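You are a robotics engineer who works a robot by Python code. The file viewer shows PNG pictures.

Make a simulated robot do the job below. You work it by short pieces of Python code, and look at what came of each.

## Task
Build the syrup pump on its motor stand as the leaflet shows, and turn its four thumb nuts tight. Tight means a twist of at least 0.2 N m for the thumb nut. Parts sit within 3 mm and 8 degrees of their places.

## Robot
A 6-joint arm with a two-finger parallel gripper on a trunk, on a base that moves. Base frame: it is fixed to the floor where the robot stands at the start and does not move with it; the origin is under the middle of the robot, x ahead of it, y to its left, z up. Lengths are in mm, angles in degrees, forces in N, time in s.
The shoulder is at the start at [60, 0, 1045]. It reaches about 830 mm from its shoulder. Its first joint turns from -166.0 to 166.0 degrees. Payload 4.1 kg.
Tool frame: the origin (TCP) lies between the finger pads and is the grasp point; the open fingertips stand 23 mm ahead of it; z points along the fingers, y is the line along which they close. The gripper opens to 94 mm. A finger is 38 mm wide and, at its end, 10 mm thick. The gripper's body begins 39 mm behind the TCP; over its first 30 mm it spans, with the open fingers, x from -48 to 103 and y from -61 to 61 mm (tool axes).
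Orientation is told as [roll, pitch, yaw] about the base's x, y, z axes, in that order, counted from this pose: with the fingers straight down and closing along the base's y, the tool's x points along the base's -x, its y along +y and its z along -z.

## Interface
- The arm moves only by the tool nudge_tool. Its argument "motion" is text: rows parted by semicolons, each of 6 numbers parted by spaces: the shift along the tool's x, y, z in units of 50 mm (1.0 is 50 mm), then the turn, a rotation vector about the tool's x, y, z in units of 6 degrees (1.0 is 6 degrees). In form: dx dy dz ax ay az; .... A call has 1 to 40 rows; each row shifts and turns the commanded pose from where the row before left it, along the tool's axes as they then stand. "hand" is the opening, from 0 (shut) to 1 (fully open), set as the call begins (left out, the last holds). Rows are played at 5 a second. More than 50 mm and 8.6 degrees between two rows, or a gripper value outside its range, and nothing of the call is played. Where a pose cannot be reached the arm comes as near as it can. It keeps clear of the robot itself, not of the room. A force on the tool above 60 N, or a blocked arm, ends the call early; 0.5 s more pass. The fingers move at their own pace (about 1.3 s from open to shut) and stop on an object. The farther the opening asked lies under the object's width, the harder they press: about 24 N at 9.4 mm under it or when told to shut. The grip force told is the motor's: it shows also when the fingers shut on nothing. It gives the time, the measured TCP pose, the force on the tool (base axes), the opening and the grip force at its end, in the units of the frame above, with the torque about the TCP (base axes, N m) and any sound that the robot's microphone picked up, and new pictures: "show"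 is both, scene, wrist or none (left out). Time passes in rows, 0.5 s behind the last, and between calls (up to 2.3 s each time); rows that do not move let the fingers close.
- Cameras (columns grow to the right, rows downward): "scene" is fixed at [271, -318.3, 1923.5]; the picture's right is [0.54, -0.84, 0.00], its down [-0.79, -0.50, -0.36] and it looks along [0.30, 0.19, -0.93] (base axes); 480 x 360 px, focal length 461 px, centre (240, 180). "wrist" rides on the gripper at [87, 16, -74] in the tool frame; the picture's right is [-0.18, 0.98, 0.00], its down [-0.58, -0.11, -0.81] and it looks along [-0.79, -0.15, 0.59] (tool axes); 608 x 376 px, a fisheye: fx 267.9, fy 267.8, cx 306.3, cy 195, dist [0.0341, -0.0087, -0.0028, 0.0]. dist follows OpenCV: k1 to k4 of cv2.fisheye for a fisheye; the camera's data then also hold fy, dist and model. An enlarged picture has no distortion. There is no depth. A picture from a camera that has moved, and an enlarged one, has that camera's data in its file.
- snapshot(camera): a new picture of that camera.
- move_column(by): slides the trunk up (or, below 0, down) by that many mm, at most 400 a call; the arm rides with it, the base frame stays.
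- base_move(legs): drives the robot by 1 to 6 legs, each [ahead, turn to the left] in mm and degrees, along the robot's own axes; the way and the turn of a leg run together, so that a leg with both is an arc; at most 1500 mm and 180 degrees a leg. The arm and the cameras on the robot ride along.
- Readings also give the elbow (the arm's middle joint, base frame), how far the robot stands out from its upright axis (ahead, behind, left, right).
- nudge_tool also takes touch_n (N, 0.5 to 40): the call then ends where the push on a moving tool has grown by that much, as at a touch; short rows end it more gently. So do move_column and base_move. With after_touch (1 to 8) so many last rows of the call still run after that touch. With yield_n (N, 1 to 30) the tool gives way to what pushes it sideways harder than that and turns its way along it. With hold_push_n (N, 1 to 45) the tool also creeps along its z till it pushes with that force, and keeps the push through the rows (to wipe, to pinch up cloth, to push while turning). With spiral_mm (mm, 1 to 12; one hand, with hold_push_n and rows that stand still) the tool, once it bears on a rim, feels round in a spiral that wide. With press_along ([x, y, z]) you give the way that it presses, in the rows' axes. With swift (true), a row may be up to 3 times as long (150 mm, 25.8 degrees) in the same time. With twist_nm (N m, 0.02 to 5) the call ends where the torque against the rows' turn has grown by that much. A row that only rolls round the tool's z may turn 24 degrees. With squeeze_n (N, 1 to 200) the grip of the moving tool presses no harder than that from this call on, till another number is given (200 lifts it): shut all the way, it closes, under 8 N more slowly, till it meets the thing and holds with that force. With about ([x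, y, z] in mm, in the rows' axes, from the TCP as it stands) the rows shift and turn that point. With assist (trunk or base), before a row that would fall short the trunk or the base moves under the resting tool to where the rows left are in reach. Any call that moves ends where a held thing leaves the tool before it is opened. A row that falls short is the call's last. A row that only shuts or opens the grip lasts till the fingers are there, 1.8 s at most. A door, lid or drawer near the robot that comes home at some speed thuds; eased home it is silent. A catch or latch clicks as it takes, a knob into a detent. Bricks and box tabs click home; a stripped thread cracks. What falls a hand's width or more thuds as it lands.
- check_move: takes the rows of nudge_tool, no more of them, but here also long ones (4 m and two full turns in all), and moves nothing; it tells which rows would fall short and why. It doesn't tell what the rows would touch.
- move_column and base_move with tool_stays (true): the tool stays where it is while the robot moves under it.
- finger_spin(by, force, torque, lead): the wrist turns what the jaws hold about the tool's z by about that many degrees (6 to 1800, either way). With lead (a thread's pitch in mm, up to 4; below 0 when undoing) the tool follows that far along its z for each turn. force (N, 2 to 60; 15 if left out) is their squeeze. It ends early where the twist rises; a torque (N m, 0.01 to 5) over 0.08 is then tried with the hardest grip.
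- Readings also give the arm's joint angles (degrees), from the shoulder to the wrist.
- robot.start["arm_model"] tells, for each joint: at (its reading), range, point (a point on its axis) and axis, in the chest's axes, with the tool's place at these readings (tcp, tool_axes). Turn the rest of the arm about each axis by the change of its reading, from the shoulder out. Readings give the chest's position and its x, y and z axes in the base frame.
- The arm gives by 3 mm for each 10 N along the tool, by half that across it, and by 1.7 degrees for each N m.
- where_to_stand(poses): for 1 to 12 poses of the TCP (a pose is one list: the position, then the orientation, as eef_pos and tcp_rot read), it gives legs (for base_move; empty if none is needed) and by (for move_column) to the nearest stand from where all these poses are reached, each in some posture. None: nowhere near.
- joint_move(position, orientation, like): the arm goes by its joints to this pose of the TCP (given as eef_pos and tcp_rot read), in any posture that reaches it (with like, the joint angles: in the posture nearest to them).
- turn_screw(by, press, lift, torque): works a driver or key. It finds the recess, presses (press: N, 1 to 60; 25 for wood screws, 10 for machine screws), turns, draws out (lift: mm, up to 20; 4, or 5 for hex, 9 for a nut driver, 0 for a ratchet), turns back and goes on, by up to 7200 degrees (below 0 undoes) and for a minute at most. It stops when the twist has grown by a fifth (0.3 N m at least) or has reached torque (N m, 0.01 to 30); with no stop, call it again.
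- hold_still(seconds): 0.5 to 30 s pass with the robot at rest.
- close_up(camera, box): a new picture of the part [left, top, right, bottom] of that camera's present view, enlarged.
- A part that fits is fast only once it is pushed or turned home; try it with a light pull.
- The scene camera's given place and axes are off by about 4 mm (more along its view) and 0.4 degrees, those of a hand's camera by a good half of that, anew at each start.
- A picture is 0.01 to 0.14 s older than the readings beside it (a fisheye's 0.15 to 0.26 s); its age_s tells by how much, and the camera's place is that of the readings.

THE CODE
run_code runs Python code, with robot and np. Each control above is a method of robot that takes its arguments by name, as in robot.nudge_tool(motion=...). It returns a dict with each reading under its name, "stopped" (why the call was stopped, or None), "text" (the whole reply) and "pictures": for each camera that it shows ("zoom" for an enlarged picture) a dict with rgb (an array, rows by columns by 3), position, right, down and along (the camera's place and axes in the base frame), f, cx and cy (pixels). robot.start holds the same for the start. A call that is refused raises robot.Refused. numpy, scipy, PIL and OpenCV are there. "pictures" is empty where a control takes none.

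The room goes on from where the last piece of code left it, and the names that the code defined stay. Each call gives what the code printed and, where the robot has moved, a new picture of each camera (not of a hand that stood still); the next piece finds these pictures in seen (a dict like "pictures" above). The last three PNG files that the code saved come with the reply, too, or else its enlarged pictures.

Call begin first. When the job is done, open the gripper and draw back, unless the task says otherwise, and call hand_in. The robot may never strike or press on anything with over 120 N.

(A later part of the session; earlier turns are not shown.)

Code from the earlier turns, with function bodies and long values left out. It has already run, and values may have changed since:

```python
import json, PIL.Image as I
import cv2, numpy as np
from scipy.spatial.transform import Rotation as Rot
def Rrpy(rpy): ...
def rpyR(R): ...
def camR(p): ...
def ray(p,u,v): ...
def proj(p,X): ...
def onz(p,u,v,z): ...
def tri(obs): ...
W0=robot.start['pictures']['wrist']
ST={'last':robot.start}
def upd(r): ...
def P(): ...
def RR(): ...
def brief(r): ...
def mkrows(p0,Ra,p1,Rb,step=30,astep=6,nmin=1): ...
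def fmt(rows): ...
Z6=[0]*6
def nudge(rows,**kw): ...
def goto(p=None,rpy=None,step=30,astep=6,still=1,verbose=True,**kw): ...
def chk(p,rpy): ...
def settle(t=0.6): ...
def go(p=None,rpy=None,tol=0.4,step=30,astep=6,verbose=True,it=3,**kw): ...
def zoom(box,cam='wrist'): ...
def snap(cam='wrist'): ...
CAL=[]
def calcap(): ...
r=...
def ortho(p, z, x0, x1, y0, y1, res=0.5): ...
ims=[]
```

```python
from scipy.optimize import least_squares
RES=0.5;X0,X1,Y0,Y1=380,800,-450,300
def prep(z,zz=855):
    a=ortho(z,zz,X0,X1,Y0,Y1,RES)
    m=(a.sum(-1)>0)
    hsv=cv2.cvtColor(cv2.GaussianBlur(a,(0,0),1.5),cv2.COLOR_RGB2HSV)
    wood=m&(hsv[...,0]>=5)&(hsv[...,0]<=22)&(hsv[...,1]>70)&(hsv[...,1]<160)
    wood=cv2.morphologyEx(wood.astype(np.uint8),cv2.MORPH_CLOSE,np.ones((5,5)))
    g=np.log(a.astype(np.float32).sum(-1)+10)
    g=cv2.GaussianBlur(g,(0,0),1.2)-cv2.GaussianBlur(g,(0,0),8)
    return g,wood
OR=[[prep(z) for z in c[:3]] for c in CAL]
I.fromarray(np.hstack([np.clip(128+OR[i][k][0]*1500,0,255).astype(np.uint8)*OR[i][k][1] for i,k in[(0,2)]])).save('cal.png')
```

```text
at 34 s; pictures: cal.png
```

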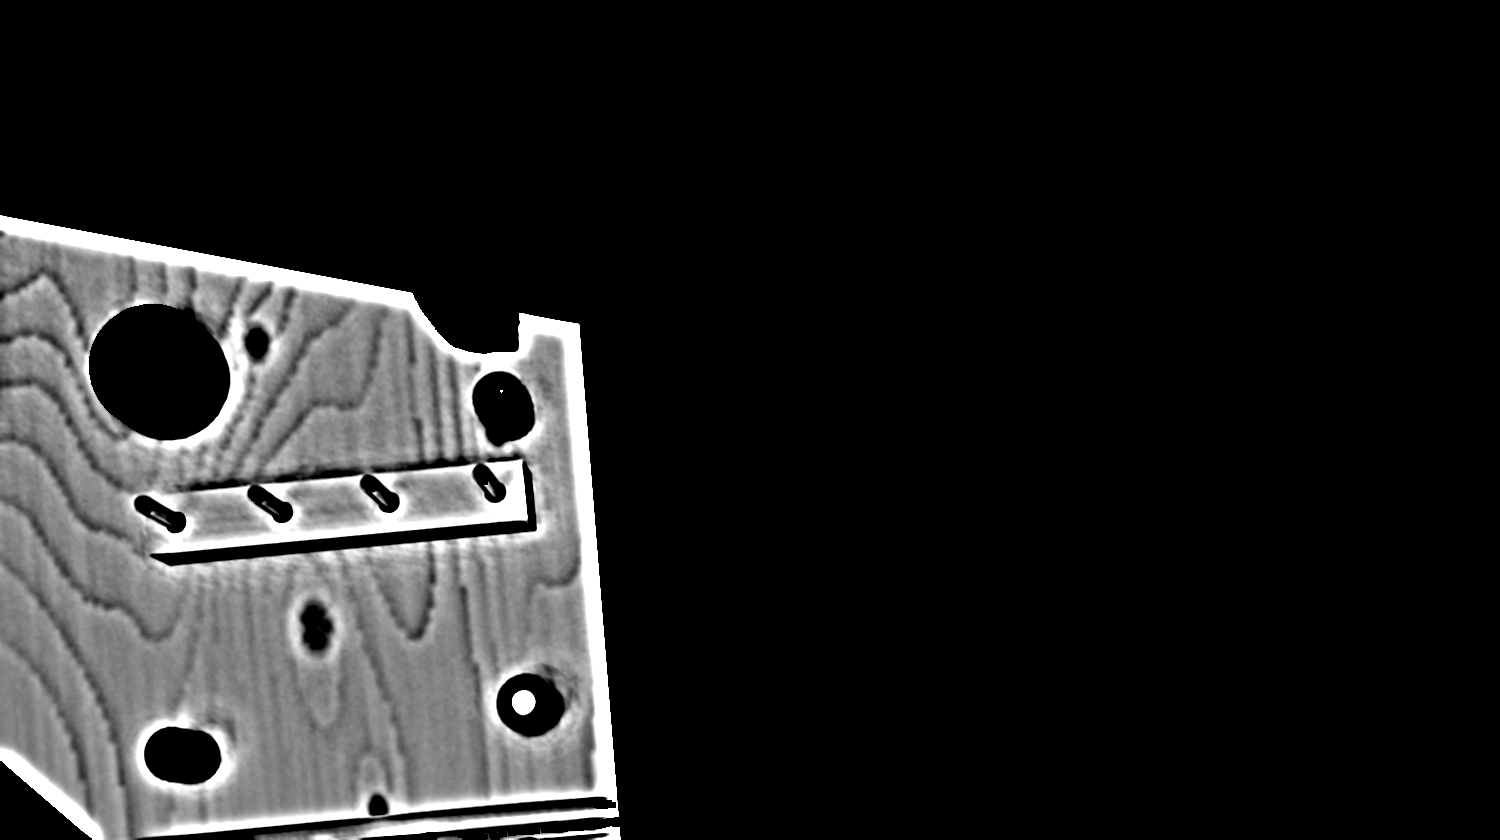

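```python
H=22;SR=16
def o2w(r,c,zz=855): return np.array([X1-r*RES,Y1-c*RES,zz])
VAL=[[cv2.erode(w,np.ones((2*H+25,2*H+25)),borderValue=0) for g,w in v] for v in OR]
def sub(m,i,j):
    P_=m[i-1:i+2,j-1:j+2]
    gx=(P_[1,2]-P_[1,0])/2;gy=(P_[2,1]-P_[0,1])/2
    hxx=P_[1,2]-2*P_[1,1]+P_[1,0];hyy=P_[2,1]-2*P_[1,1]+P_[0,1];hxy=(P_[2,2]-P_[2,0]-P_[0,2]+P_[0,0])/4
    Hh=np.array([[hyy,hxy],[hxy,hxx]]);d=-np.linalg.solve(Hh,[gy,gx]);return d,np.linalg.eigvalsh(-Hh)
tracks=[]
for r_ in range(50,790,24):
    for c_ in range(50,1450,24):
        cand=[(i,k) for i in range(12) for k in range(3) if VAL[i][k][r_,c_]]
        if len(set(i for i,k in cand))<3: continue
        Xw=o2w(r_,c_)
        cand.sort(key=lambda ik:np.linalg.norm(CAL[ik[0]][0]['position']-Xw))
        i0,k0=cand[0];T=OR[i0][k0][0][r_-H:r_+H+1,c_-H:c_+H+1]
        tr=[(i0,k0,proj(CAL[i0][k0],Xw))];used={i0}
        for i,k in cand[1:]:
            if i in used: continue
            m=cv2.matchTemplate(OR[i][k][0][r_-H-SR:r_+H+SR+1,c_-H-SR:c_+H+SR+1],T,cv2.TM_CCOEFF_NORMED)
            a,b=np.unravel_index(m.argmax(),m.shape)
            if m[a,b]<0.85 or min(a,b)<1 or max(a,b)>2*SR-1: continue
            d,ev=sub(m,a,b)
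            if ev[0]<0.008 or abs(d).max()>1.2: continue
            tr.append((i,k,proj(CAL[i][k],o2w(r_+a-SR+d[0],c_+b-SR+d[1]))));used.add(i)
        if len(tr)>=3: tracks.append(tr)
print(len(tracks),[sum(any(o[0]==i for o in t) for t in tracks) for i in range(12)])
ob_t=np.array([ti for ti,t in enumerate(tracks) for o in t]);ob_i=np.array([o[0] for t in tracks for o in t])
ob_d=np.array([[(o[2][0]-CAL[o[0]][o[1]]['cx'])/CAL[o[0]][o[1]]['f'],(o[2][1]-CAL[o[0]][o[1]]['cy'])/CAL[o[0]][o[1]]['f'],1] for t in tracks for o in t])
def orth(M):
    u,s,vt=np.linalg.svd(M);return u@vt
Cp=np.array([c[0]['position'] for c in CAL]);CR=np.array([orth(camR(c[0])) for c in CAL])
Tp=np.array([c[0]['tp'] for c in CAL]);TR=np.array([c[0]['tR'] for c in CAL])
def resid(Cp_,CR_,z):
    d=np.einsum('nij,nj->ni',CR_[ob_i],ob_d);o=Cp_[ob_i];X=(o+d*((z-o[:,2])/d[:,2])[:,None])[:,:2]
    mu=np.zeros((len(tracks),2));np.add.at(mu,ob_t,X);mu/=np.bincount(ob_t)[:,None]
    return (X-mu[ob_t]).ravel()
def m1(x): 
    dR=Rot.from_rotvec(x[3:6],degrees=True).as_matrix()
    return Cp+CR@x[:3],CR@dR,x[6]
s=least_squares(lambda x:resid(*m1(x)),[0,0,0,0,0,0,855],loss='soft_l1',f_scale=0.2)
print('given cam + mount',s.x,np.median(abs(s.fun)),np.std(s.fun))
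Rc0=Rot.from_matrix(np.einsum('nji,njk->nik',TR,CR)).mean().as_matrix();tc0=np.einsum('nji,nj->ni',TR,Cp-Tp).mean(0)
def m2(x):
    dR=Rot.from_rotvec(x[3:6],degrees=True).as_matrix()
    return Tp+TR@(tc0+x[:3]),TR@Rc0@dR,x[6]
s2=least_squares(lambda x:resid(*m2(x)),[0,0,0,0,0,0,855],loss='soft_l1',f_scale=0.2)
print('tcp + mount',tc0,s2.x,np.median(abs(s2.fun)),np.std(s2.fun))
```

```text
403 [268, 268, 150, 82, 247, 198, 161, 80, 119, 266, 235, 119]
given cam + mount [ -0.32  -2.18   2.13  -0.31  -0.12  -0.04 862.05] 0.5670033196057673 0.9287466115746632
tcp + mount [ 88.42  16.39 -74.3 ] [ -2.41  -0.34   3.46  -0.28  -0.03  -0.24 862.72] 0.3417831865971266 0.5634323071595985
at 34 s; pictures: none, as the robot has not moved
```

```python
def m3(x):
    v=x[7:].reshape(-1,6)
    cp,cr,z=m2(x[:7])
    return cp+v[:,:3],Rot.from_rotvec(v[:,3:],degrees=True).as_matrix()@cr,z
def f3(x):
    v=x[7:].reshape(-1,6)
    r=resid(*m3(x))/0.1
    r=np.sign(r)*np.sqrt(2*(np.sqrt(1+r**2)-1))
    return np.r_[r,(v[:,:3]/0.6).ravel(),(v[:,3:]/0.1).ravel(),x[:3]/2.5,x[3:6]/0.3]
s3=least_squares(f3,np.r_[s2.x,np.zeros(72)])
print(s3.x[:7]);cp,cr,z=m3(s3.x);rr=resid(cp,cr,z);print(np.median(abs(rr)),rr.std())
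v=s3.x[7:].reshape(-1,6)
print('vs tcp');print(v, v.std(0))
d=np.einsum('nji,nj->ni',TR,cp-Cp);a=Rot.from_matrix(np.einsum('nji,njk->nik',CR,cr)).as_rotvec(degrees=True)
print('vs cam');print(np.c_[d,a],d.std(0),a.std(0))
J=s3.jac;print(np.sqrt(np.diag(np.linalg.inv(J.T@J)))[:7])
```

```text
[ -8.54  -1.12   5.48  -0.23   0.    -0.15 871.97]
0.04339486960486738 0.23284347371889408
vs tcp
[[ 0.61 -0.39 -1.25  0.    0.    0.01]
 [-1.61 -0.2   0.79 -0.02 -0.    0.  ]
 [-0.28 -0.14  0.34 -0.01 -0.05  0.08]
 [-0.28 -0.77  0.32 -0.03  0.06 -0.  ]
 [-0.91  0.68 -0.73  0.09 -0.06  0.  ]
 [-0.87 -0.39 -0.68  0.   -0.11 -0.04]
 [ 0.21  1.33 -0.02  0.08 -0.02 -0.04]
 [-0.53  0.02  0.23 -0.1  -0.02  0.02]
 [ 0.14 -0.67  0.76  0.03  0.02  0.05]
 [ 1.44 -0.12  0.1   0.01  0.04 -0.1 ]
 [ 1.98 -3.12 -1.59  0.    0.03 -0.01]
 [ 0.11  3.77  1.74 -0.05  0.05  0.06]] [0.96 1.52 0.89 0.05 0.05 0.05]
vs cam
[[-10.43  -0.23   6.53  -0.28   0.08  -0.13]
 [ -6.11  -2.13   4.79  -0.27  -0.06  -0.2 ]
 [ -8.91  -0.77   5.16  -0.19  -0.06  -0.12]
 [ -7.71  -0.31   5.77  -0.24   0.02  -0.13]
 [ -6.99  -1.05   5.5   -0.26   0.02  -0.09]
 [ -8.38  -1.38   5.91  -0.27  -0.04  -0.07]
 [ -8.32  -0.13   5.62  -0.27   0.03  -0.14]
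 [ -9.31  -2.13   6.72  -0.31  -0.09  -0.23]
 [ -8.48  -1.18   3.91  -0.24   0.05  -0.16]
 [-10.67  -0.76   5.73  -0.2    0.04  -0.17]
 [ -8.79  -5.13   6.19  -0.19   0.01  -0.16]
 [ -8.87   1.7    4.21  -0.05   0.02  -0.22]] [1.23 1.55 0.82] [0.07 0.05 0.05]
[0.67 0.45 0.97 0.03 0.09 0.08 1.17]
at 34 s; pictures: none, as the robot has not moved
```

```python
WT=np.ones(len(ob_t))
def resid(Cp_,CR_,z):
    d=np.einsum('nij,nj->ni',CR_[ob_i],ob_d);o=Cp_[ob_i];X=(o+d*((z-o[:,2])/d[:,2])[:,None])[:,:2]
    mu=np.zeros((len(tracks),2));np.add.at(mu,ob_t,X*WT[:,None]);mu/=(np.bincount(ob_t,WT)[:,None]+1e-9)
    return ((X-mu[ob_t])*(WT*300/(o[:,2]-z))[:,None]).ravel()
s3=least_squares(f3,np.r_[s2.x,np.zeros(72)])
for k in range(2):
    rr=np.linalg.norm(resid(*m3(s3.x)).reshape(-1,2),axis=1)
    bad=np.unique(ob_t[rr>0.4]);WT[np.isin(ob_t,bad)]=0
    s3=least_squares(f3,s3.x)
print(WT.mean(),s3.x[:7]);cp,cr,z=m3(s3.x);rr=resid(cp,cr,z);print(rr.std())
v=s3.x[7:].reshape(-1,6)
print('vs tcp');print(v, v.std(0))
d=np.einsum('nji,nj->ni',TR,cp-Cp);a=Rot.from_matrix(np.einsum('nji,njk->nik',CR,cr)).as_rotvec(degrees=True)
print('vs cam');print(np.c_[d,a],d.std(0),a.std(0))
J=s3.jac;print(np.sqrt(np.diag(np.linalg.inv(J.T@J)))[:7])
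```

```text
0.8718650250797993 [ -1.79  -0.83   1.82  -0.25   0.08  -0.21 863.55]
0.07147879698801286
vs tcp
[[ 0.25 -0.39  0.   -0.    0.01  0.01]
 [-0.01 -0.1   0.03 -0.02 -0.    0.01]
 [-0.06  0.87  0.34  0.   -0.06  0.08]
 [-0.32 -0.23  0.31 -0.02  0.02  0.01]
 [-0.06  0.39 -0.6   0.1  -0.04  0.01]
 [-0.13  0.07 -0.76  0.   -0.13 -0.04]
 [ 0.4   0.29 -0.01  0.07 -0.02 -0.04]
 [-0.5  -0.52  0.37 -0.12 -0.02  0.02]
 [-0.22 -0.61  0.16 -0.01  0.04  0.05]
 [ 0.3  -0.04  0.59  0.02  0.04 -0.11]
 [ 1.12  0.28 -0.24 -0.02  0.03 -0.  ]
 [-0.76 -0.02 -0.19 -0.04 -0.02  0.07]] [0.46 0.4  0.38 0.05 0.05 0.05]
vs cam
[[-3.32  0.06  1.61 -0.29  0.15 -0.19]
 [-0.96 -1.74  1.89 -0.28  0.01 -0.26]
 [-1.75  0.47  1.49 -0.2   0.03 -0.17]
 [-0.42  0.08  2.13 -0.25  0.12 -0.16]
 [-1.13 -0.87  1.69 -0.25  0.1  -0.14]
 [-2.44 -0.75  2.23 -0.31  0.03 -0.12]
 [-1.13 -0.8   1.95 -0.28  0.1  -0.2 ]
 [-2.04 -2.    2.92 -0.31 -0.02 -0.3 ]
 [-1.6  -0.83  0.94 -0.25  0.09 -0.25]
 [-2.94 -0.4   1.31 -0.22  0.11 -0.21]
 [-1.51 -1.33  1.28 -0.21  0.07 -0.23]
 [-2.32 -1.9   2.47 -0.13  0.12 -0.25]] [0.82 0.77 0.53] [0.05 0.05 0.05]
[0.68 0.46 0.98 0.03 0.09 0.08 1.18]
at 34 s; pictures: none, as the robot has not moved
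```

```python
TC=tc0+s3.x[:3];RC=Rc0@Rot.from_rotvec(s3.x[3:6],degrees=True).as_matrix()
def setcam(z,cp_,cr_):
    z=dict(z);z.setdefault('gp',np.array(z['position']));z.setdefault('gR',orth(camR(z)))
    z['position']=np.array(cp_);z['right'],z['down'],z['along']=cr_.T;return z
def fixcam(z):
    z=dict(z);z.setdefault('gp',np.array(z['position']));z.setdefault('gR',orth(camR(z)))
    tR=Rot.from_matrix([z['tR'],z['gR']@Rc0.T]).mean().as_matrix()
    tp=0.73*z['tp']+0.27*(z['gp']-tR@tc0)
    z['tp2']=tp;z['tR2']=tR
    return setcam(z,tp+tR@TC,tR@RC)
CV=[[setcam(z,cp[i],cr[i]) for z in CAL[i]] for i in range(12)]
I.fromarray(np.vstack([np.hstack([CV[i][0]['rgb'] for i in ii]) for ii in [(2,3),(6,7)]])).save('cal.png')
print(TC)
```

```text
[ 86.63  15.55 -72.48]
at 34 s; pictures: cal.png
```

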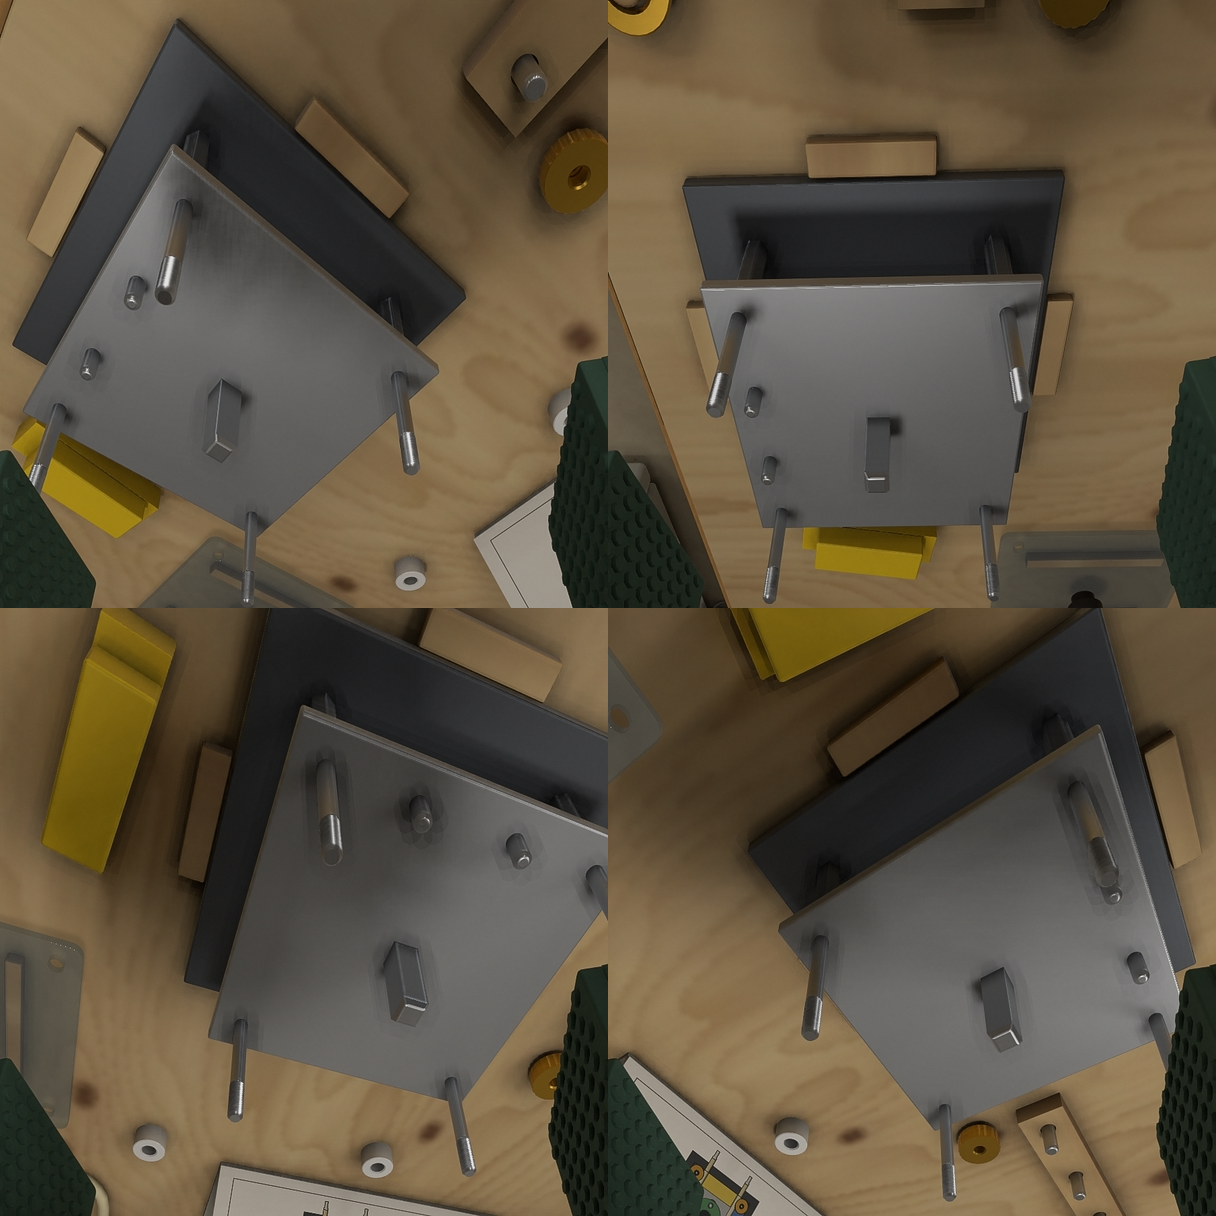

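```python
def T4(d):
    off={2:(0,0),3:(608,0),6:(0,608),7:(608,608)}
    return tri([(CV[i][0],u-off[i][0],v-off[i][1]) for i,(u,v) in d.items()])
F={'cFL':{2:(174,151),3:(702,288)},'cBL':{2:(438,371),3:(1042,281),6:(461,1103),7:(935,1124)},'cFR':{2:(24,412),3:(763,527),6:(301,711),7:(1101,731)},'cBR':{2:(256,535),3:(1007,524),6:(208,1037),7:(779,931)},
'sFL':{2:(166,296),3:(716,410)},'sBL':{2:(411,468),3:(1021,405),6:(469,1170),7:(950,1196)},'sBR':{2:(248,600),3:(993,595),6:(235,1115),7:(812,1033)},'sFR':{3:(770,597),6:(333,856),7:(1108,878)},
'shaft':{2:(219,451),3:(877,484),6:(409,1014),7:(1007,1040)},'dL':{2:(132,302),3:(752,411),6:(521,861),7:(1142,976)},'dR':{2:(88,372),3:(768,479),6:(422,824),7:(1114,895)}}
G={}
for k,d in F.items():
    G[k],e=T4(d);print(k,G[k],e)
for a,b in [('cFL','cBL'),('cFR','cBR'),('cFR','cFL'),('cBR','cBL'),('sFL','sBL'),('sFR','sBR'),('sFR','sFL'),('sBR','sBL'),('dR','dL')]:
    d=G[b]-G[a];print(a,b,round(np.linalg.norm(d),2),round(np.degrees(np.arctan2(d[1],d[0])),2))
```

```text
cFL [470.19 -41.85 924.08] [0.15, 0.15]
cBL [591.55 -30.13 922.64] [0.49, 0.46, 1.5, 1.87]
cFR [ 481.85 -164.4   923.96] [0.49, 0.13, 0.28, 0.46]
cBR [ 604.1  -152.    923.56] [0.7, 0.88, 0.19, 0.4]
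sFL [482.49 -52.49 979.05] [0.01, 0.01]
sBL [581.   -42.51 979.22] [0.19, 0.06, 0.16, 0.08]
sBR [ 591.16 -141.36  978.58] [0.48, 0.28, 0.41, 0.37]
sFR [ 492.22 -151.08  978.73] [0.36, 0.09, 0.43]
shaft [536.61 -97.07 960.76] [0.23, 0.37, 0.35, 0.73]
dL [485.31 -84.3  936.75] [0.05, 0.35, 0.29, 0.61]
dR [ 488.94 -119.8   936.55] [0.31, 0.37, 0.39, 0.68]
cFL cBL 121.93 5.52
cFR cBR 122.88 5.79
cFR cFL 123.1 95.43
cBR cBL 122.52 95.88
sFL sBL 99.01 5.79
sFR sBR 99.41 5.61
sFR sFL 99.07 95.64
sBR sBL 99.37 95.87
dR dL 35.68 95.85
at 34 s; pictures: none, as the robot has not moved
```

```python
SY=5.75;SC=np.array([536.7,-96.9,923.7])
def Rz(a): return Rot.from_euler('z',a,degrees=True).as_matrix()
def stand(x,y,z=0): return SC+Rz(SY)@np.array([x,y,z],float)
def zoom(box,cam='wrist'):
    z=dict(robot.close_up(camera=cam,box=[int(round(b)) for b in box])['pictures']['zoom'])
    z['tp']=P();z['tR']=RR();z['cam']=cam;z['q']=ST['last'].get('joint angles')
    return fixcam(z) if cam=='wrist' else z
def snap(cam='wrist'):
    z=dict(robot.snapshot(camera=cam)['pictures'][cam]);z['tp']=P();z['tR']=RR();z['cam']=cam;z['q']=ST['last'].get('joint angles')
    return fixcam(z) if cam=='wrist' else z
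FISH={k:W0[k] for k in('f','fy','cx','cy','dist')}
def curcam():
    return setcam(dict(FISH,position=np.zeros(3),right=np.array([1.,0,0]),down=np.array([0,1.,0]),along=np.array([0,0,1.])),P()+RR()@TC,RR()@RC)
def look(X,size=60):
    # enlarged wrist picture about a world point; size in mm across
    c=curcam();u,v=proj(c,X);h=size/2/np.linalg.norm(np.array(X)-c['position'])*268
    h=max(h,20)
    u=np.clip(u,h,608-h);v=np.clip(v,h,376-h)
    return zoom([u-h,v-h,u+h,v+h])
def save(ims,name='v.png',cols=3):
    ims=[i['rgb'] if isinstance(i,dict) else i for i in ims]
    h=max(i.shape[0] for i in ims);w=max(i.shape[1] for i in ims);cols=min(cols,len(ims));rows=(len(ims)+cols-1)//cols
    o=np.zeros((rows*h,cols*w,3),np.uint8)
    for k,i in enumerate(ims): o[(k//cols)*h:(k//cols)*h+i.shape[0],(k%cols)*w:(k%cols)*w+i.shape[1]]=i
    I.fromarray(o).save(name)
go([452,40,1060],[0,0,SY],it=1)
go([452,40,960],[0,0,SY],it=1,hand=0.5)
WA=[look([452,33,870],70)]
a=zoom([190,60,420,260])
go([440,90,960],[0,0,-60],it=1)
WA.append(look([452,33,870],70))
b=zoom([150,150,250,225],'scene')
save([WA[0],WA[1],a,b],cols=2)
print([ (w['f'],w['rgb'].shape) for w in WA])
```

```text
t 37.1 pos [453.4, 39.1, 1058.6] rot [0.0, 0.1, 5.6] F [0.0, -0.6, -0.5] M [-0.01, 0.01, 0.01] w 94.0 gf 0.0 stop None
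t 39.1 pos [449.8, 38.9, 962.2] rot [0.0, 0.2, 5.5] F [-0.7, 0.7, 0.4] M [-0.01, -0.02, 0.0] w 47.4 gf 0.1 stop None
t 42.5 pos [439.1, 91.0, 958.9] rot [0.4, -0.4, -59.7] F [-0.1, -0.1, -0.2] M [0.0, 0.0, 0.03] w 47.4 gf 0.0 stop None
[(1301.0, (608, 608, 3)), (1782.3, (608, 608, 3))]
at 43 s; pictures: scene, wrist, v.png
```

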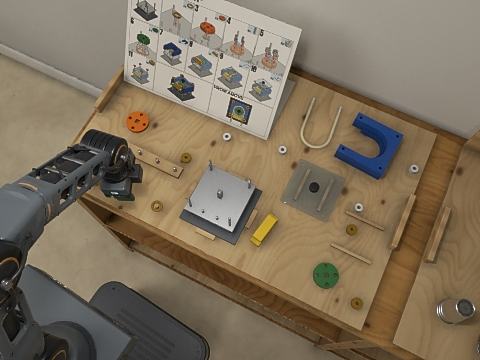

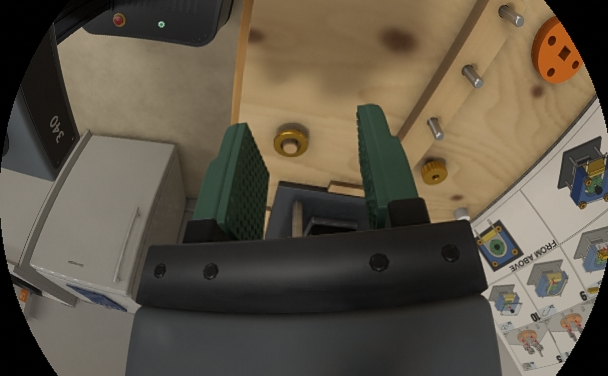

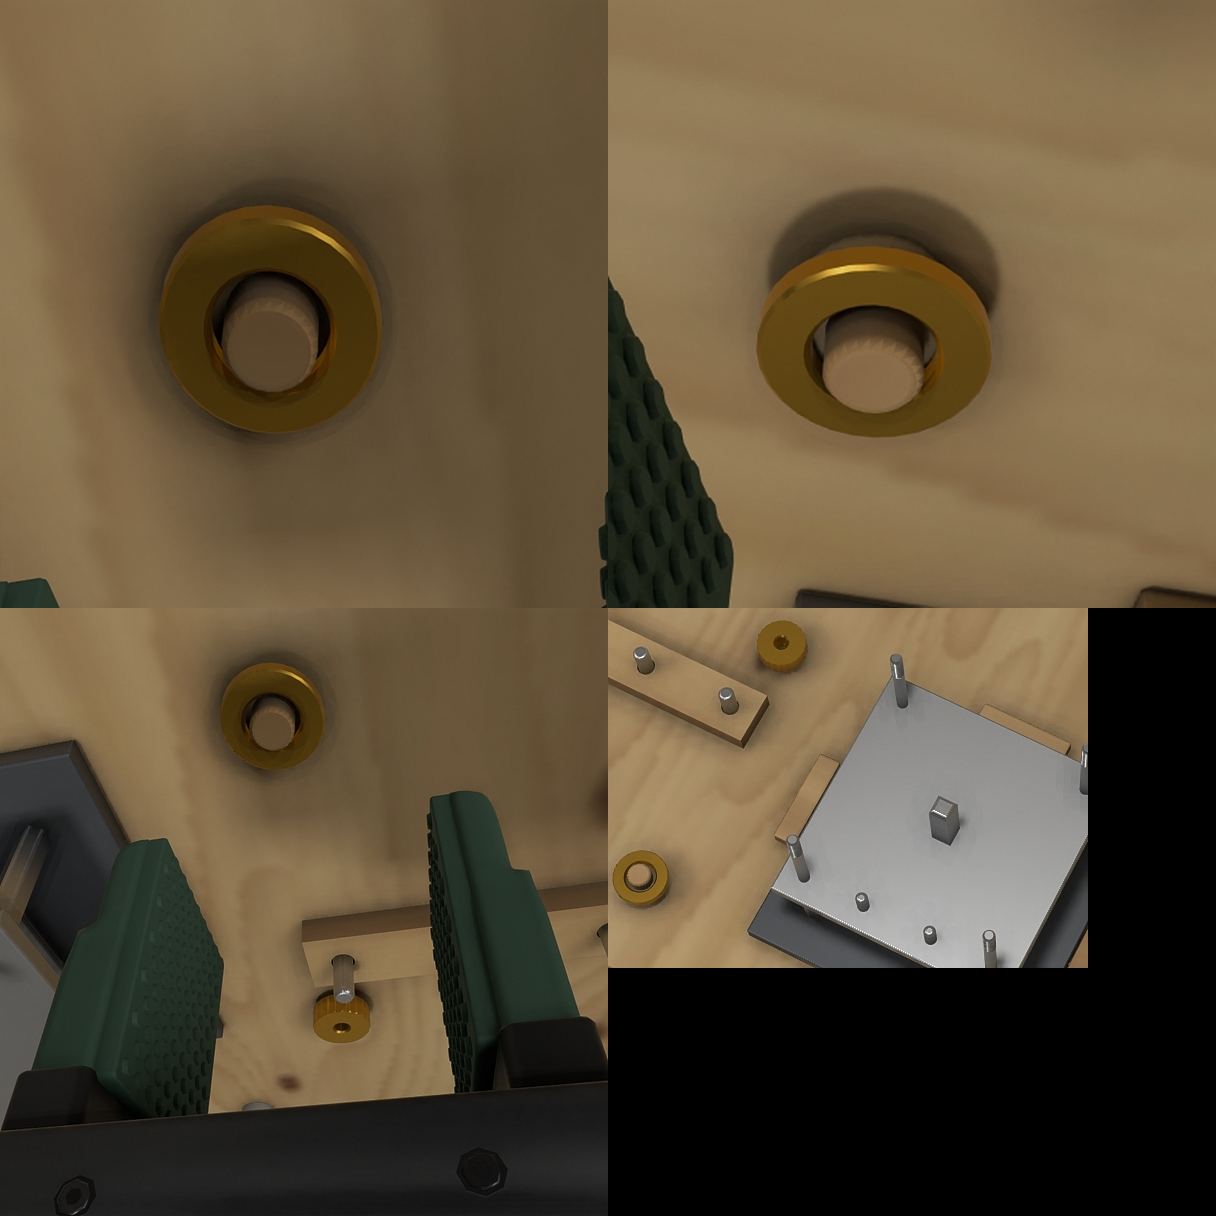

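```python
from scipy.ndimage import map_coordinates, gaussian_filter
def circ(c,r,R=np.eye(3),n=72,a0=0,a1=360):
    a=np.radians(np.linspace(a0,a1,n,endpoint=False)+(a1-a0)/n/2)
    return np.array(c)+np.c_[r*np.cos(a),r*np.sin(a),0*a]@R.T, np.c_[-np.sin(a),np.cos(a),0*a]@R.T
def arc(c,r,cam,side,half=75,R=np.eye(3),n=36):
    # side=+1: the part of the circle facing the camera, -1: the far part
    d=R.T@(cam['position']-np.array(c));a=np.degrees(np.arctan2(d[1],d[0]))+(0 if side>0 else 180)
    return circ(c,r,R,n,a-half,a+half)
def seg(a,b,n=20,m=0.1):
    a=np.array(a,float);b=np.array(b,float);t=np.linspace(m,1-m,n)[:,None]
    return a+t*(b-a),np.tile((b-a)/np.linalg.norm(b-a),(n,1))
def sil(a,b,r,cam,n=12):
    a=np.array(a,float);b=np.array(b,float);ax=(b-a)/np.linalg.norm(b-a)
    d=cam['position']-a;d=d-ax*(d@ax);D=np.linalg.norm(d);d/=D;s=np.cross(ax,d);c=r/D;sn=np.sqrt(1-c*c)
    return [seg(a+r*(c*d+k*sn*s),b+r*(c*d+k*sn*s),n,0.02) for k in(1,-1)]
def _img(v,sig):
    key='_s%g'%sig
    if key not in v: v[key]=gaussian_filter(np.sqrt(v['rgb'].astype(np.float32))*16,(sig,sig,0))
    return v[key]
def _mp(model,x,v):
    cs=model(x,v);Pn=np.vstack([c[0] for c in cs]);Tn=np.vstack([c[1] for c in cs]);return Pn,Tn
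def efit(views,model,x0,search=(2,1,0.5,0.3),prior=None,sig=1.0,thr=1.2,verbose=True,mask=None):
    x=np.array(x0,float);xp=x.copy()
    for smm in search:
        data=[]
        for v in views:
            Pn,Tn=_mp(model,x,v);uv=proj(v,Pn);t=proj(v,Pn+0.05*Tn)-uv;t/=np.linalg.norm(t,axis=1)[:,None];nn=np.c_[-t[:,1],t[:,0]]
            sc=v['f']/np.mean((Pn-v['position'])@v['along']);S=max(3,smm*sc)
            s=np.arange(-np.ceil(S)-1,np.ceil(S)+1.01,0.5)
            im=_img(v,sig);pr=0
            for k in(-2,-1,0,1,2):
                q=uv[:,None,:]+s[None,:,None]*nn[:,None,:]+k*t[:,None,:]
                pr=pr+np.stack([map_coordinates(im[...,c],[q[...,1],q[...,0]],order=1,mode='nearest') for c in range(3)],-1)/5
            g=np.linalg.norm(pr[:,2:]-pr[:,:-2],axis=-1)/np.sqrt(3);ss=s[1:-1]
            pk=np.zeros_like(g,bool);pk[:,1:-1]=(g[:,1:-1]>=g[:,:-2])&(g[:,1:-1]>g[:,2:])
            j=(g*pk*np.exp(-0.5*(ss/S)**2*1.5)).argmax(1);j=np.clip(j,1,len(ss)-2);ii=np.arange(len(j))
            a,b,c=g[ii,j-1],g[ii,j],g[ii,j+1];off=ss[j]+0.5*np.clip(0.5*(a-c)/(a-2*b+c-1e-9),-1,1)
            h,w=v['rgb'].shape[:2]
            ok=(b>thr)&pk[ii,j]&(uv[:,0]>3)&(uv[:,0]<w-4)&(uv[:,1]>3)&(uv[:,1]<h-4)
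            if mask is not None: ok&=mask(v,Pn,uv)
            data.append((v,uv+off[:,None]*nn,nn,ok,sc))
        def f(x,pri=True):
            o=[(((proj(v,_mp(model,x,v)[0])-e)*nn).sum(1)/sc)[ok] for v,e,nn,ok,sc in data]
            o=np.concatenate(o)
            if not pri: return o
            fs=max(0.05,smm/5);o=np.sign(o)*np.sqrt(np.log1p((o/fs)**2))
            return o if prior is None else np.r_[o,(x-xp)/np.array(prior)*2]
        x=least_squares(f,x,x_scale=1.0,diff_step=None,max_nfev=40).x
    r=f(x,False)
    if verbose: print('fit',np.round(x,2),'n',len(r),'med %.3f inl %.2f'%(np.median(abs(r)),np.mean(abs(r)<0.15)))
    return x
def draw(v,curves,col=(255,0,255),gain=1.3):
    im=np.clip((v['rgb'] if isinstance(v,dict) else v).astype(float)*gain,0,255).astype(np.uint8).copy()
    for c in curves:
        for u in proj(v,np.atleast_2d(c[0] if isinstance(c,tuple) else c)):
            if np.isfinite(u).all() and abs(u).max()<5000: cv2.circle(im,(int(round(u[0]*8)),int(round(u[1]*8))),8,col,-1,cv2.LINE_AA,3)
    return im
def show(views,model,x,extra=[],cols=3,name='v.png'): save([draw(v,model(x,v)) for v in views]+extra,name,cols)
print(tri([(WA[0],271,326),(WA[1],874-608,349)]),tri([(WA[0],270,350),(WA[1],873-608,383)]))
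c0=tri([(WA[0],271,326),(WA[1],874-608,349)])[0]
def mw(x,v):
    c=x[:3]
    return [arc(c,x[3],v,-1,85),arc(c-[0,0,x[5]],x[3],v,1,70),arc(c,x[4],v,1,70)]
xw=efit(WA,mw,[*c0,14,8,3])
show(WA,mw,xw)
```

```text
(array([448.5 ,  28.65, 872.62]), [0.05, 0.05]) (array([448.5 ,  28.73, 878.41]), [0.02, 0.02])
fit [448.85  28.51 873.24  14.12   7.65   2.69] n 216 med 0.057 inl 0.73
at 43 s; pictures: v.png
```

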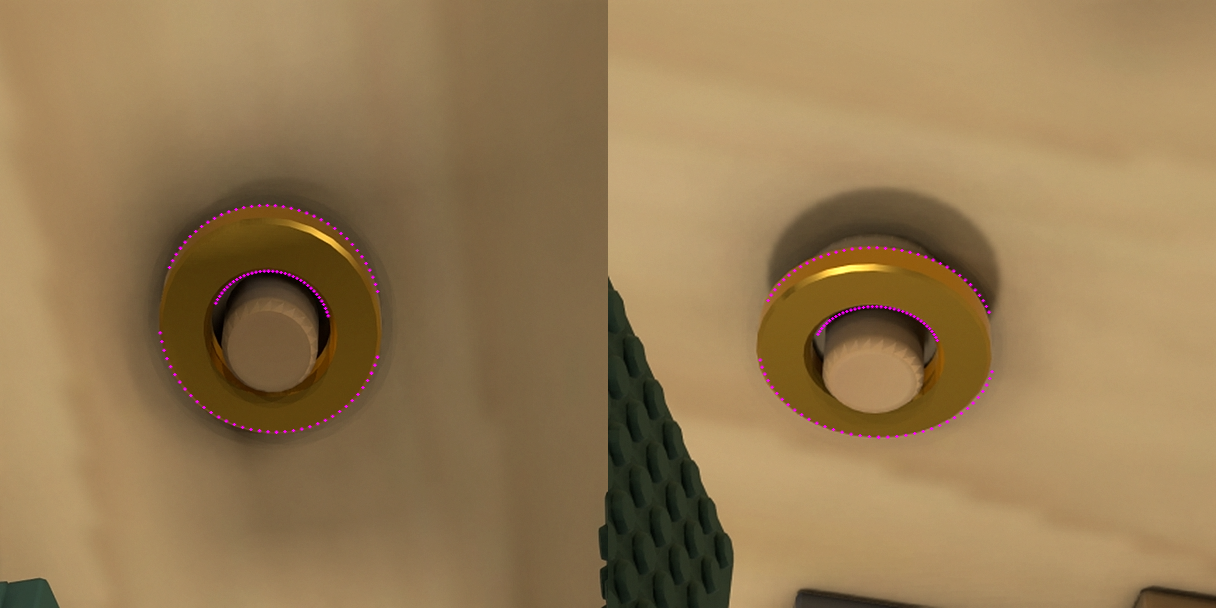

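```python
go([448.7,28.6,930],[0,0,SY],it=1)
ref=look(xw[:3],50);bx=None
c=curcam();u,v_=proj(c,xw[:3]);bx=[u-45,v_-45,u+45,v_+45]
ref=zoom(bx)
def mw3(x,v): return mw(np.r_[x[:3],14.1,7.65,2.7],v)
xr=efit([ref],mw3,xw[:3]);xc=xr.copy()
tot=np.zeros(3);p0=P();q0=np.array(ST['last']['joint angles'])
for d in [(0,0,0),(.3,0,0),(.3,0,0),(.5,0,0),(-.3,0,0),(-.3,0,0),(-.5,0,0),(0,.3,0),(0,.3,0),(0,.5,0),(0,-.3,0),(0,-.3,0),(0,-.5,0),(0,0,1),(0,0,-1)]:
    nudge([list(RR().T@np.array(d)/50)+[0,0,0],Z6,Z6]);settle();tot+=d
    z=zoom(bx);z=setcam(z,ref['position'],camR(ref))
    xc=efit([z],mw3,xr-tot,verbose=False)
    print(tot,'vis',xr-xc,'read',P()-p0,np.array(ST['last']['joint angles'])-q0)
```

```text
t 46.1 pos [450.1, 28.0, 929.0] rot [-0.1, 0.3, 5.8] F [1.0, -0.5, -0.8] M [0.0, 0.02, -0.01] w 47.4 gf 0.0 stop None
fit [449.25  28.21 873.09] n 108 med 0.021 inl 0.96
[0. 0. 0.] vis [-0.02 -0.    0.01] read [-0.1  0.   0. ] [0. 0. 0. 0. 0. 0. 0.]
[0.3 0.  0. ] vis [-0.02  0.    0.02] read [0. 0. 0.] [0.  0.  0.  0.  0.  0.  0.1]
[0.6 0.  0. ] vis [-0.02  0.    0.02] read [0. 0. 0.] [0. 0. 0. 0. 0. 0. 0.]
[1.1 0.  0. ] vis [ 1.36 -0.25 -0.06] read [1.2 1.  0.1] [ 0.1  0.2  0.  -0.3  0.   0.1  0. ]
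[0.8 0.  0. ] vis [ 0.53 -0.72 -0.12] read [-0.7 -0.3  1.8] [ 0.1  0.1  0.  -0.1  0.   0.  -0.1]
[0.5 0.  0. ] vis [ 0.52 -0.72 -0.13] read [-0.7 -0.3  1.8] [ 0.1  0.1  0.  -0.1  0.   0.  -0.1]
[0. 0. 0.] vis [-0.03  0.2  -0.15] read [-0.7  1.9  0.1] [ 0.   0.1  0.   0.   0.  -0.1  0.1]
[0.  0.3 0. ] vis [-0.02  0.19 -0.17] read [-0.7  1.9  0.1] [ 0.   0.1  0.   0.   0.  -0.1  0.1]
[0.  0.6 0. ] vis [-0.03  0.19 -0.17] read [-0.7  1.9  0.1] [ 0.   0.1  0.   0.   0.  -0.1  0.1]
[0.  1.1 0. ] vis [-0.57  1.11 -0.24] read [-0.8  2.   1.3] [-0.1  0.   0.   0.1  0.  -0.1  0.2]
[0.  0.8 0. ] vis [-0.03  0.32  0.69] read [0.3 2.2 2. ] [ 0.  -0.1  0.  -0.1  0.   0.1  0.1]
[0.  0.5 0. ] vis [-0.04  0.31  0.68] read [0.3 2.2 2. ] [ 0.  -0.1  0.  -0.1  0.   0.1  0.1]
[0. 0. 0.] vis [-0.02  0.31  0.69] read [0.3 2.2 2. ] [ 0.  -0.1  0.  -0.1  0.   0.1  0.1]
[0. 0. 1.] vis [ 0.5  -0.48  1.63] read [1.3 0.8 2.5] [ 0.1 -0.1  0.  -0.2  0.   0.3  0. ]
[0. 0. 0.] vis [ 0.47 -0.42  0.6 ] read [-0.5  1.   1.8] [ 0.1  0.   0.  -0.2  0.   0.1  0. ]
at 66 s; pictures: scene, wrist, 154_zoom.png, 157_zoom.png, 160_zoom.png
```

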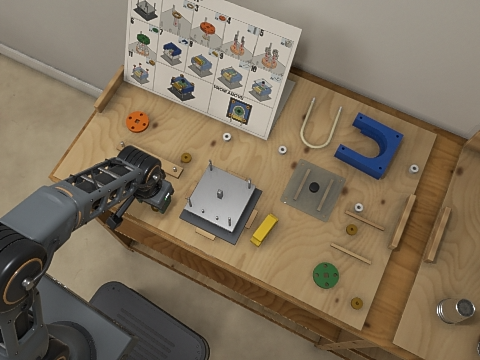

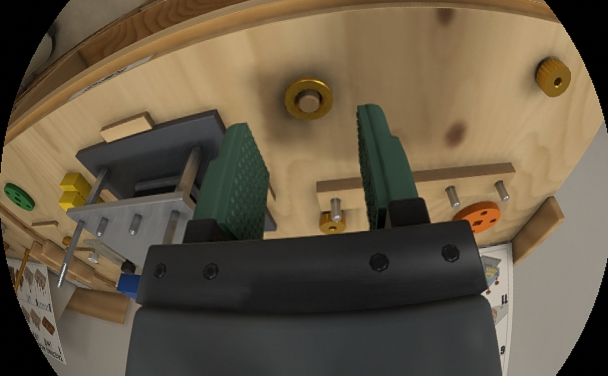

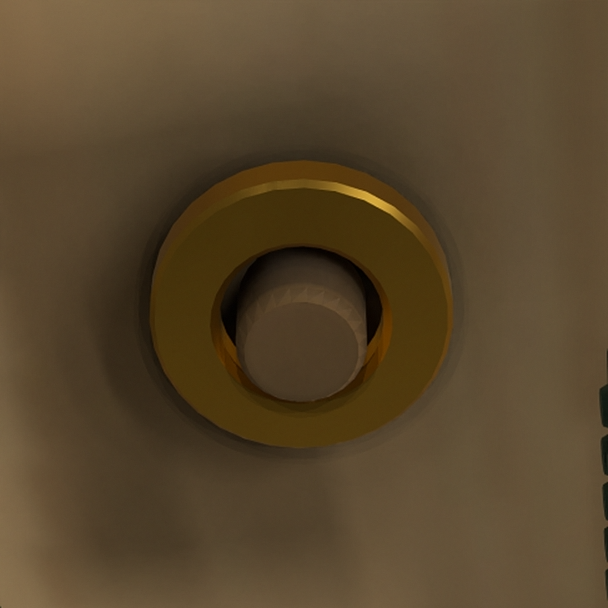

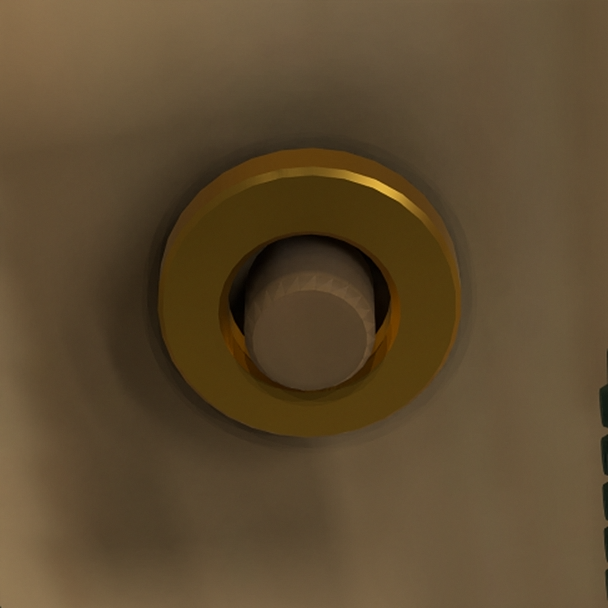

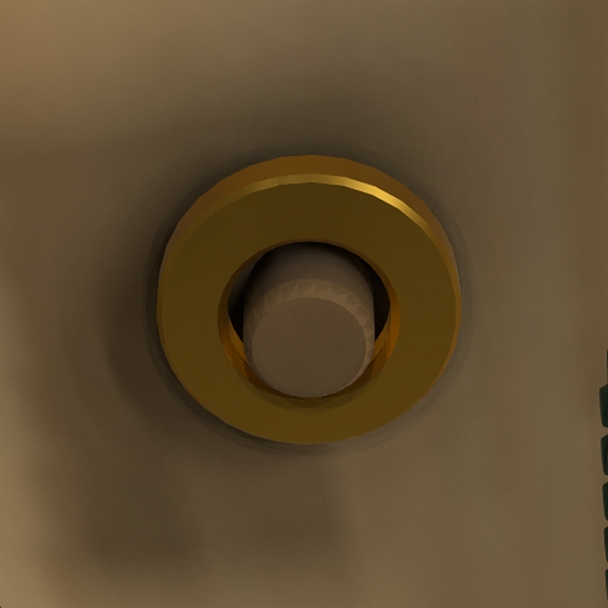

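```python
def test(seq,**kw):
    global tot
    for d in seq:
        nudge([list(RR().T@np.array(d)/50)+[0,0,0],Z6,Z6],**kw);settle();tot+=d
        z=zoom(bx);gp=z['gp'];z=setcam(z,ref['position'],camR(ref))
        xc=efit([z],mw3,xr-tot,verbose=False)
        print(tot,'vis err',xr-xc-tot,'read err',P()-p0-(xr-xc),'cam err',gp-ref['gp']-(xr-xc),ST['last']['tcp_rot'])
test([(0,0,2),(0,0,2),(0,0,2),(0,0,-2),(0,0,-2),(0,0,-2)])
print('touch')
test([(0,0,2),(0,0,2),(0,0,2),(0,0,-2),(0,0,-2),(0,0,-2)],touch_n=5)
print('small')
test([(0,0,.5)]*6+[(0,0,-3)])
save([ref['rgb'][:8,:8]])
```

```text
[0. 0. 2.] vis err [ 0.41 -0.35 -0.1 ] read err [0.09 1.35 0.5 ] cam err [-0.41  1.35 -0.4 ] [-0.1, 0.3, 5.8]
[0. 0. 4.] vis err [ 0.39 -0.27 -0.13] read err [-0.19  1.07  1.73] cam err [-0.79  1.57 -0.87] [-0.1, 0.3, 5.8]
[0. 0. 6.] vis err [ 0.31 -0.2   0.22] read err [0.09 1.5  0.78] cam err [ 0.59  2.7  -0.72] [-0.1, 0.3, 5.8]
[0. 0. 4.] vis err [ 0.36 -0.13  0.62] read err [0.34 1.83 0.48] cam err [ 0.14  1.33 -0.02] [-0.1, 0.3, 5.8]
[0. 0. 2.] vis err [ 0.36 -0.07  0.55] read err [1.34 1.07 0.85] cam err [-1.26  2.77  0.55] [-0.1, 0.3, 5.8]
[0. 0. 0.] vis err [-0.08 -0.16  0.91] read err [-0.82  0.56 -0.31] cam err [-0.02  1.36 -0.21] [-0.1, 0.3, 5.8]
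touch
[0. 0. 2.] vis err [-0.17 -0.09  0.26] read err [-0.53  0.29  1.04] cam err [-0.43  2.09 -0.96] [-0.1, 0.3, 5.8]
[0. 0. 4.] vis err [-0.18 -0.03  0.17] read err [-0.32  0.53  1.23] cam err [ 0.28  0.43 -0.97] [-0.1, 0.3, 5.8]
[0. 0. 6.] vis err [-0.22  0.02  0.15] read err [ 0.22  0.38 -0.85] cam err [-0.48  1.98 -0.35] [-0.1, 0.3, 5.8]
[0. 0. 4.] vis err [-0.17  0.1   0.54] read err [-0.13  0.5   0.66] cam err [-0.53  0.7  -0.44] [-0.1, 0.3, 5.8]
[0. 0. 2.] vis err [-0.18  0.16  0.49] read err [0.18 0.74 1.21] cam err [-0.22  2.34 -0.59] [-0.1, 0.3, 5.8]
[0. 0. 0.] vis err [-0.5   0.13  0.59] read err [-0.   -0.03  0.81] cam err [-0.1   1.47 -1.19] [-0.1, 0.3, 5.8]
small
[0.  0.  0.5] vis err [-0.51  0.12  0.07] read err [ 0.01 -0.02  0.83] cam err [-0.09  1.48 -1.17] [-0.1, 0.3, 5.8]
[0. 0. 1.] vis err [-0.52  0.17  0.52] read err [-1.28  1.43  1.68] cam err [0.82 1.53 0.48] [-0.1, 0.3, 5.8]
[0.  0.  1.5] vis err [-0.5   0.18 -0.02] read err [-1.3   1.42  1.72] cam err [0.8  1.52 0.52] [-0.1, 0.3, 5.8]
[0. 0. 2.] vis err [-0.52  0.24  0.43] read err [0.12 0.76 0.47] cam err [-0.18  1.56 -0.93] [-0.1, 0.3, 5.8]
[0.  0.  2.5] vis err [-0.53  0.24 -0.06] read err [0.13 0.76 0.46] cam err [-0.17  1.56 -0.94] [-0.1, 0.3, 5.8]
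[0. 0. 3.] vis err [-0.56  0.3   0.41] read err [-0.34  1.5   0.99] cam err [-0.94  0.9  -0.41] [-0.1, 0.3, 5.8]
[0. 0. 0.] vis err [-0.03 -0.5   0.32] read err [0.03 0.5  1.08] cam err [-0.17  1.9  -1.42] [-0.1, 0.3, 5.8]
at 91 s; pictures: scene, wrist, v.png
```

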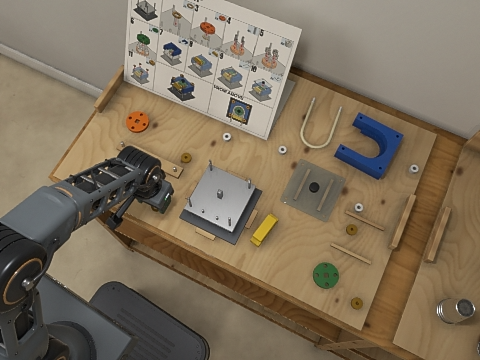

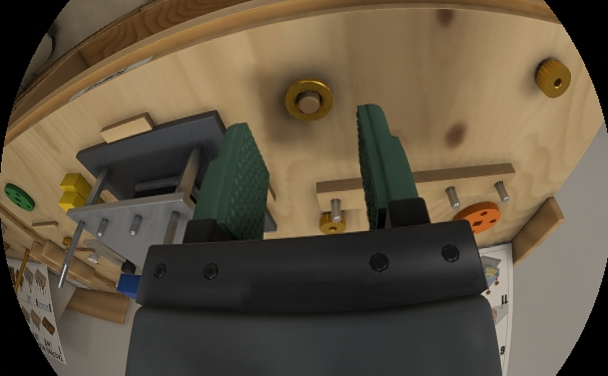

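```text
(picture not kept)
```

```python
def fixcam(z):
    z=dict(z);z.setdefault('gp',np.array(z['position']));z.setdefault('gR',orth(camR(z)))
    tR=Rot.from_matrix([z['tR'],z['gR']@Rc0.T]).mean().as_matrix()
    tp=0.55*z['tp']+0.45*(z['gp']-tR@tc0)
    z['tp2']=tp;z['tR2']=tR
    return setcam(z,tp+tR@TC,tR@RC)
def toolview(z): return setcam(z,TC,RC)
def fingers(w):
    cs=[]
    for s in(1,-1):
        for a,b in [((19,0,23),(-19,0,23)),((19,0,23),(19,0,-30)),((-19,0,23),(-19,0,-30)),((19,0,23),(19,10,23))]:
            cs.append(seg([a[0],s*(w/2+a[1]),a[2]],[b[0],s*(w/2+b[1]),b[2]],20,0))
    return cs
z1=toolview(zoom([190,100,330,240]));z2=toolview(zoom([310,90,450,230]))
nudge([Z6]*3,hand=0.1,squeeze_n=200);settle(1);w2=ST['last']['gripper_width']
z3=toolview(zoom([235,90,375,230]))
save([draw(z1,fingers(47.4),gain=2),draw(z2,fingers(47.4),gain=2),draw(z3,fingers(w2),gain=2)])
print(w2)
```

```text
8.5
at 93 s; pictures: scene, wrist, v.png
```

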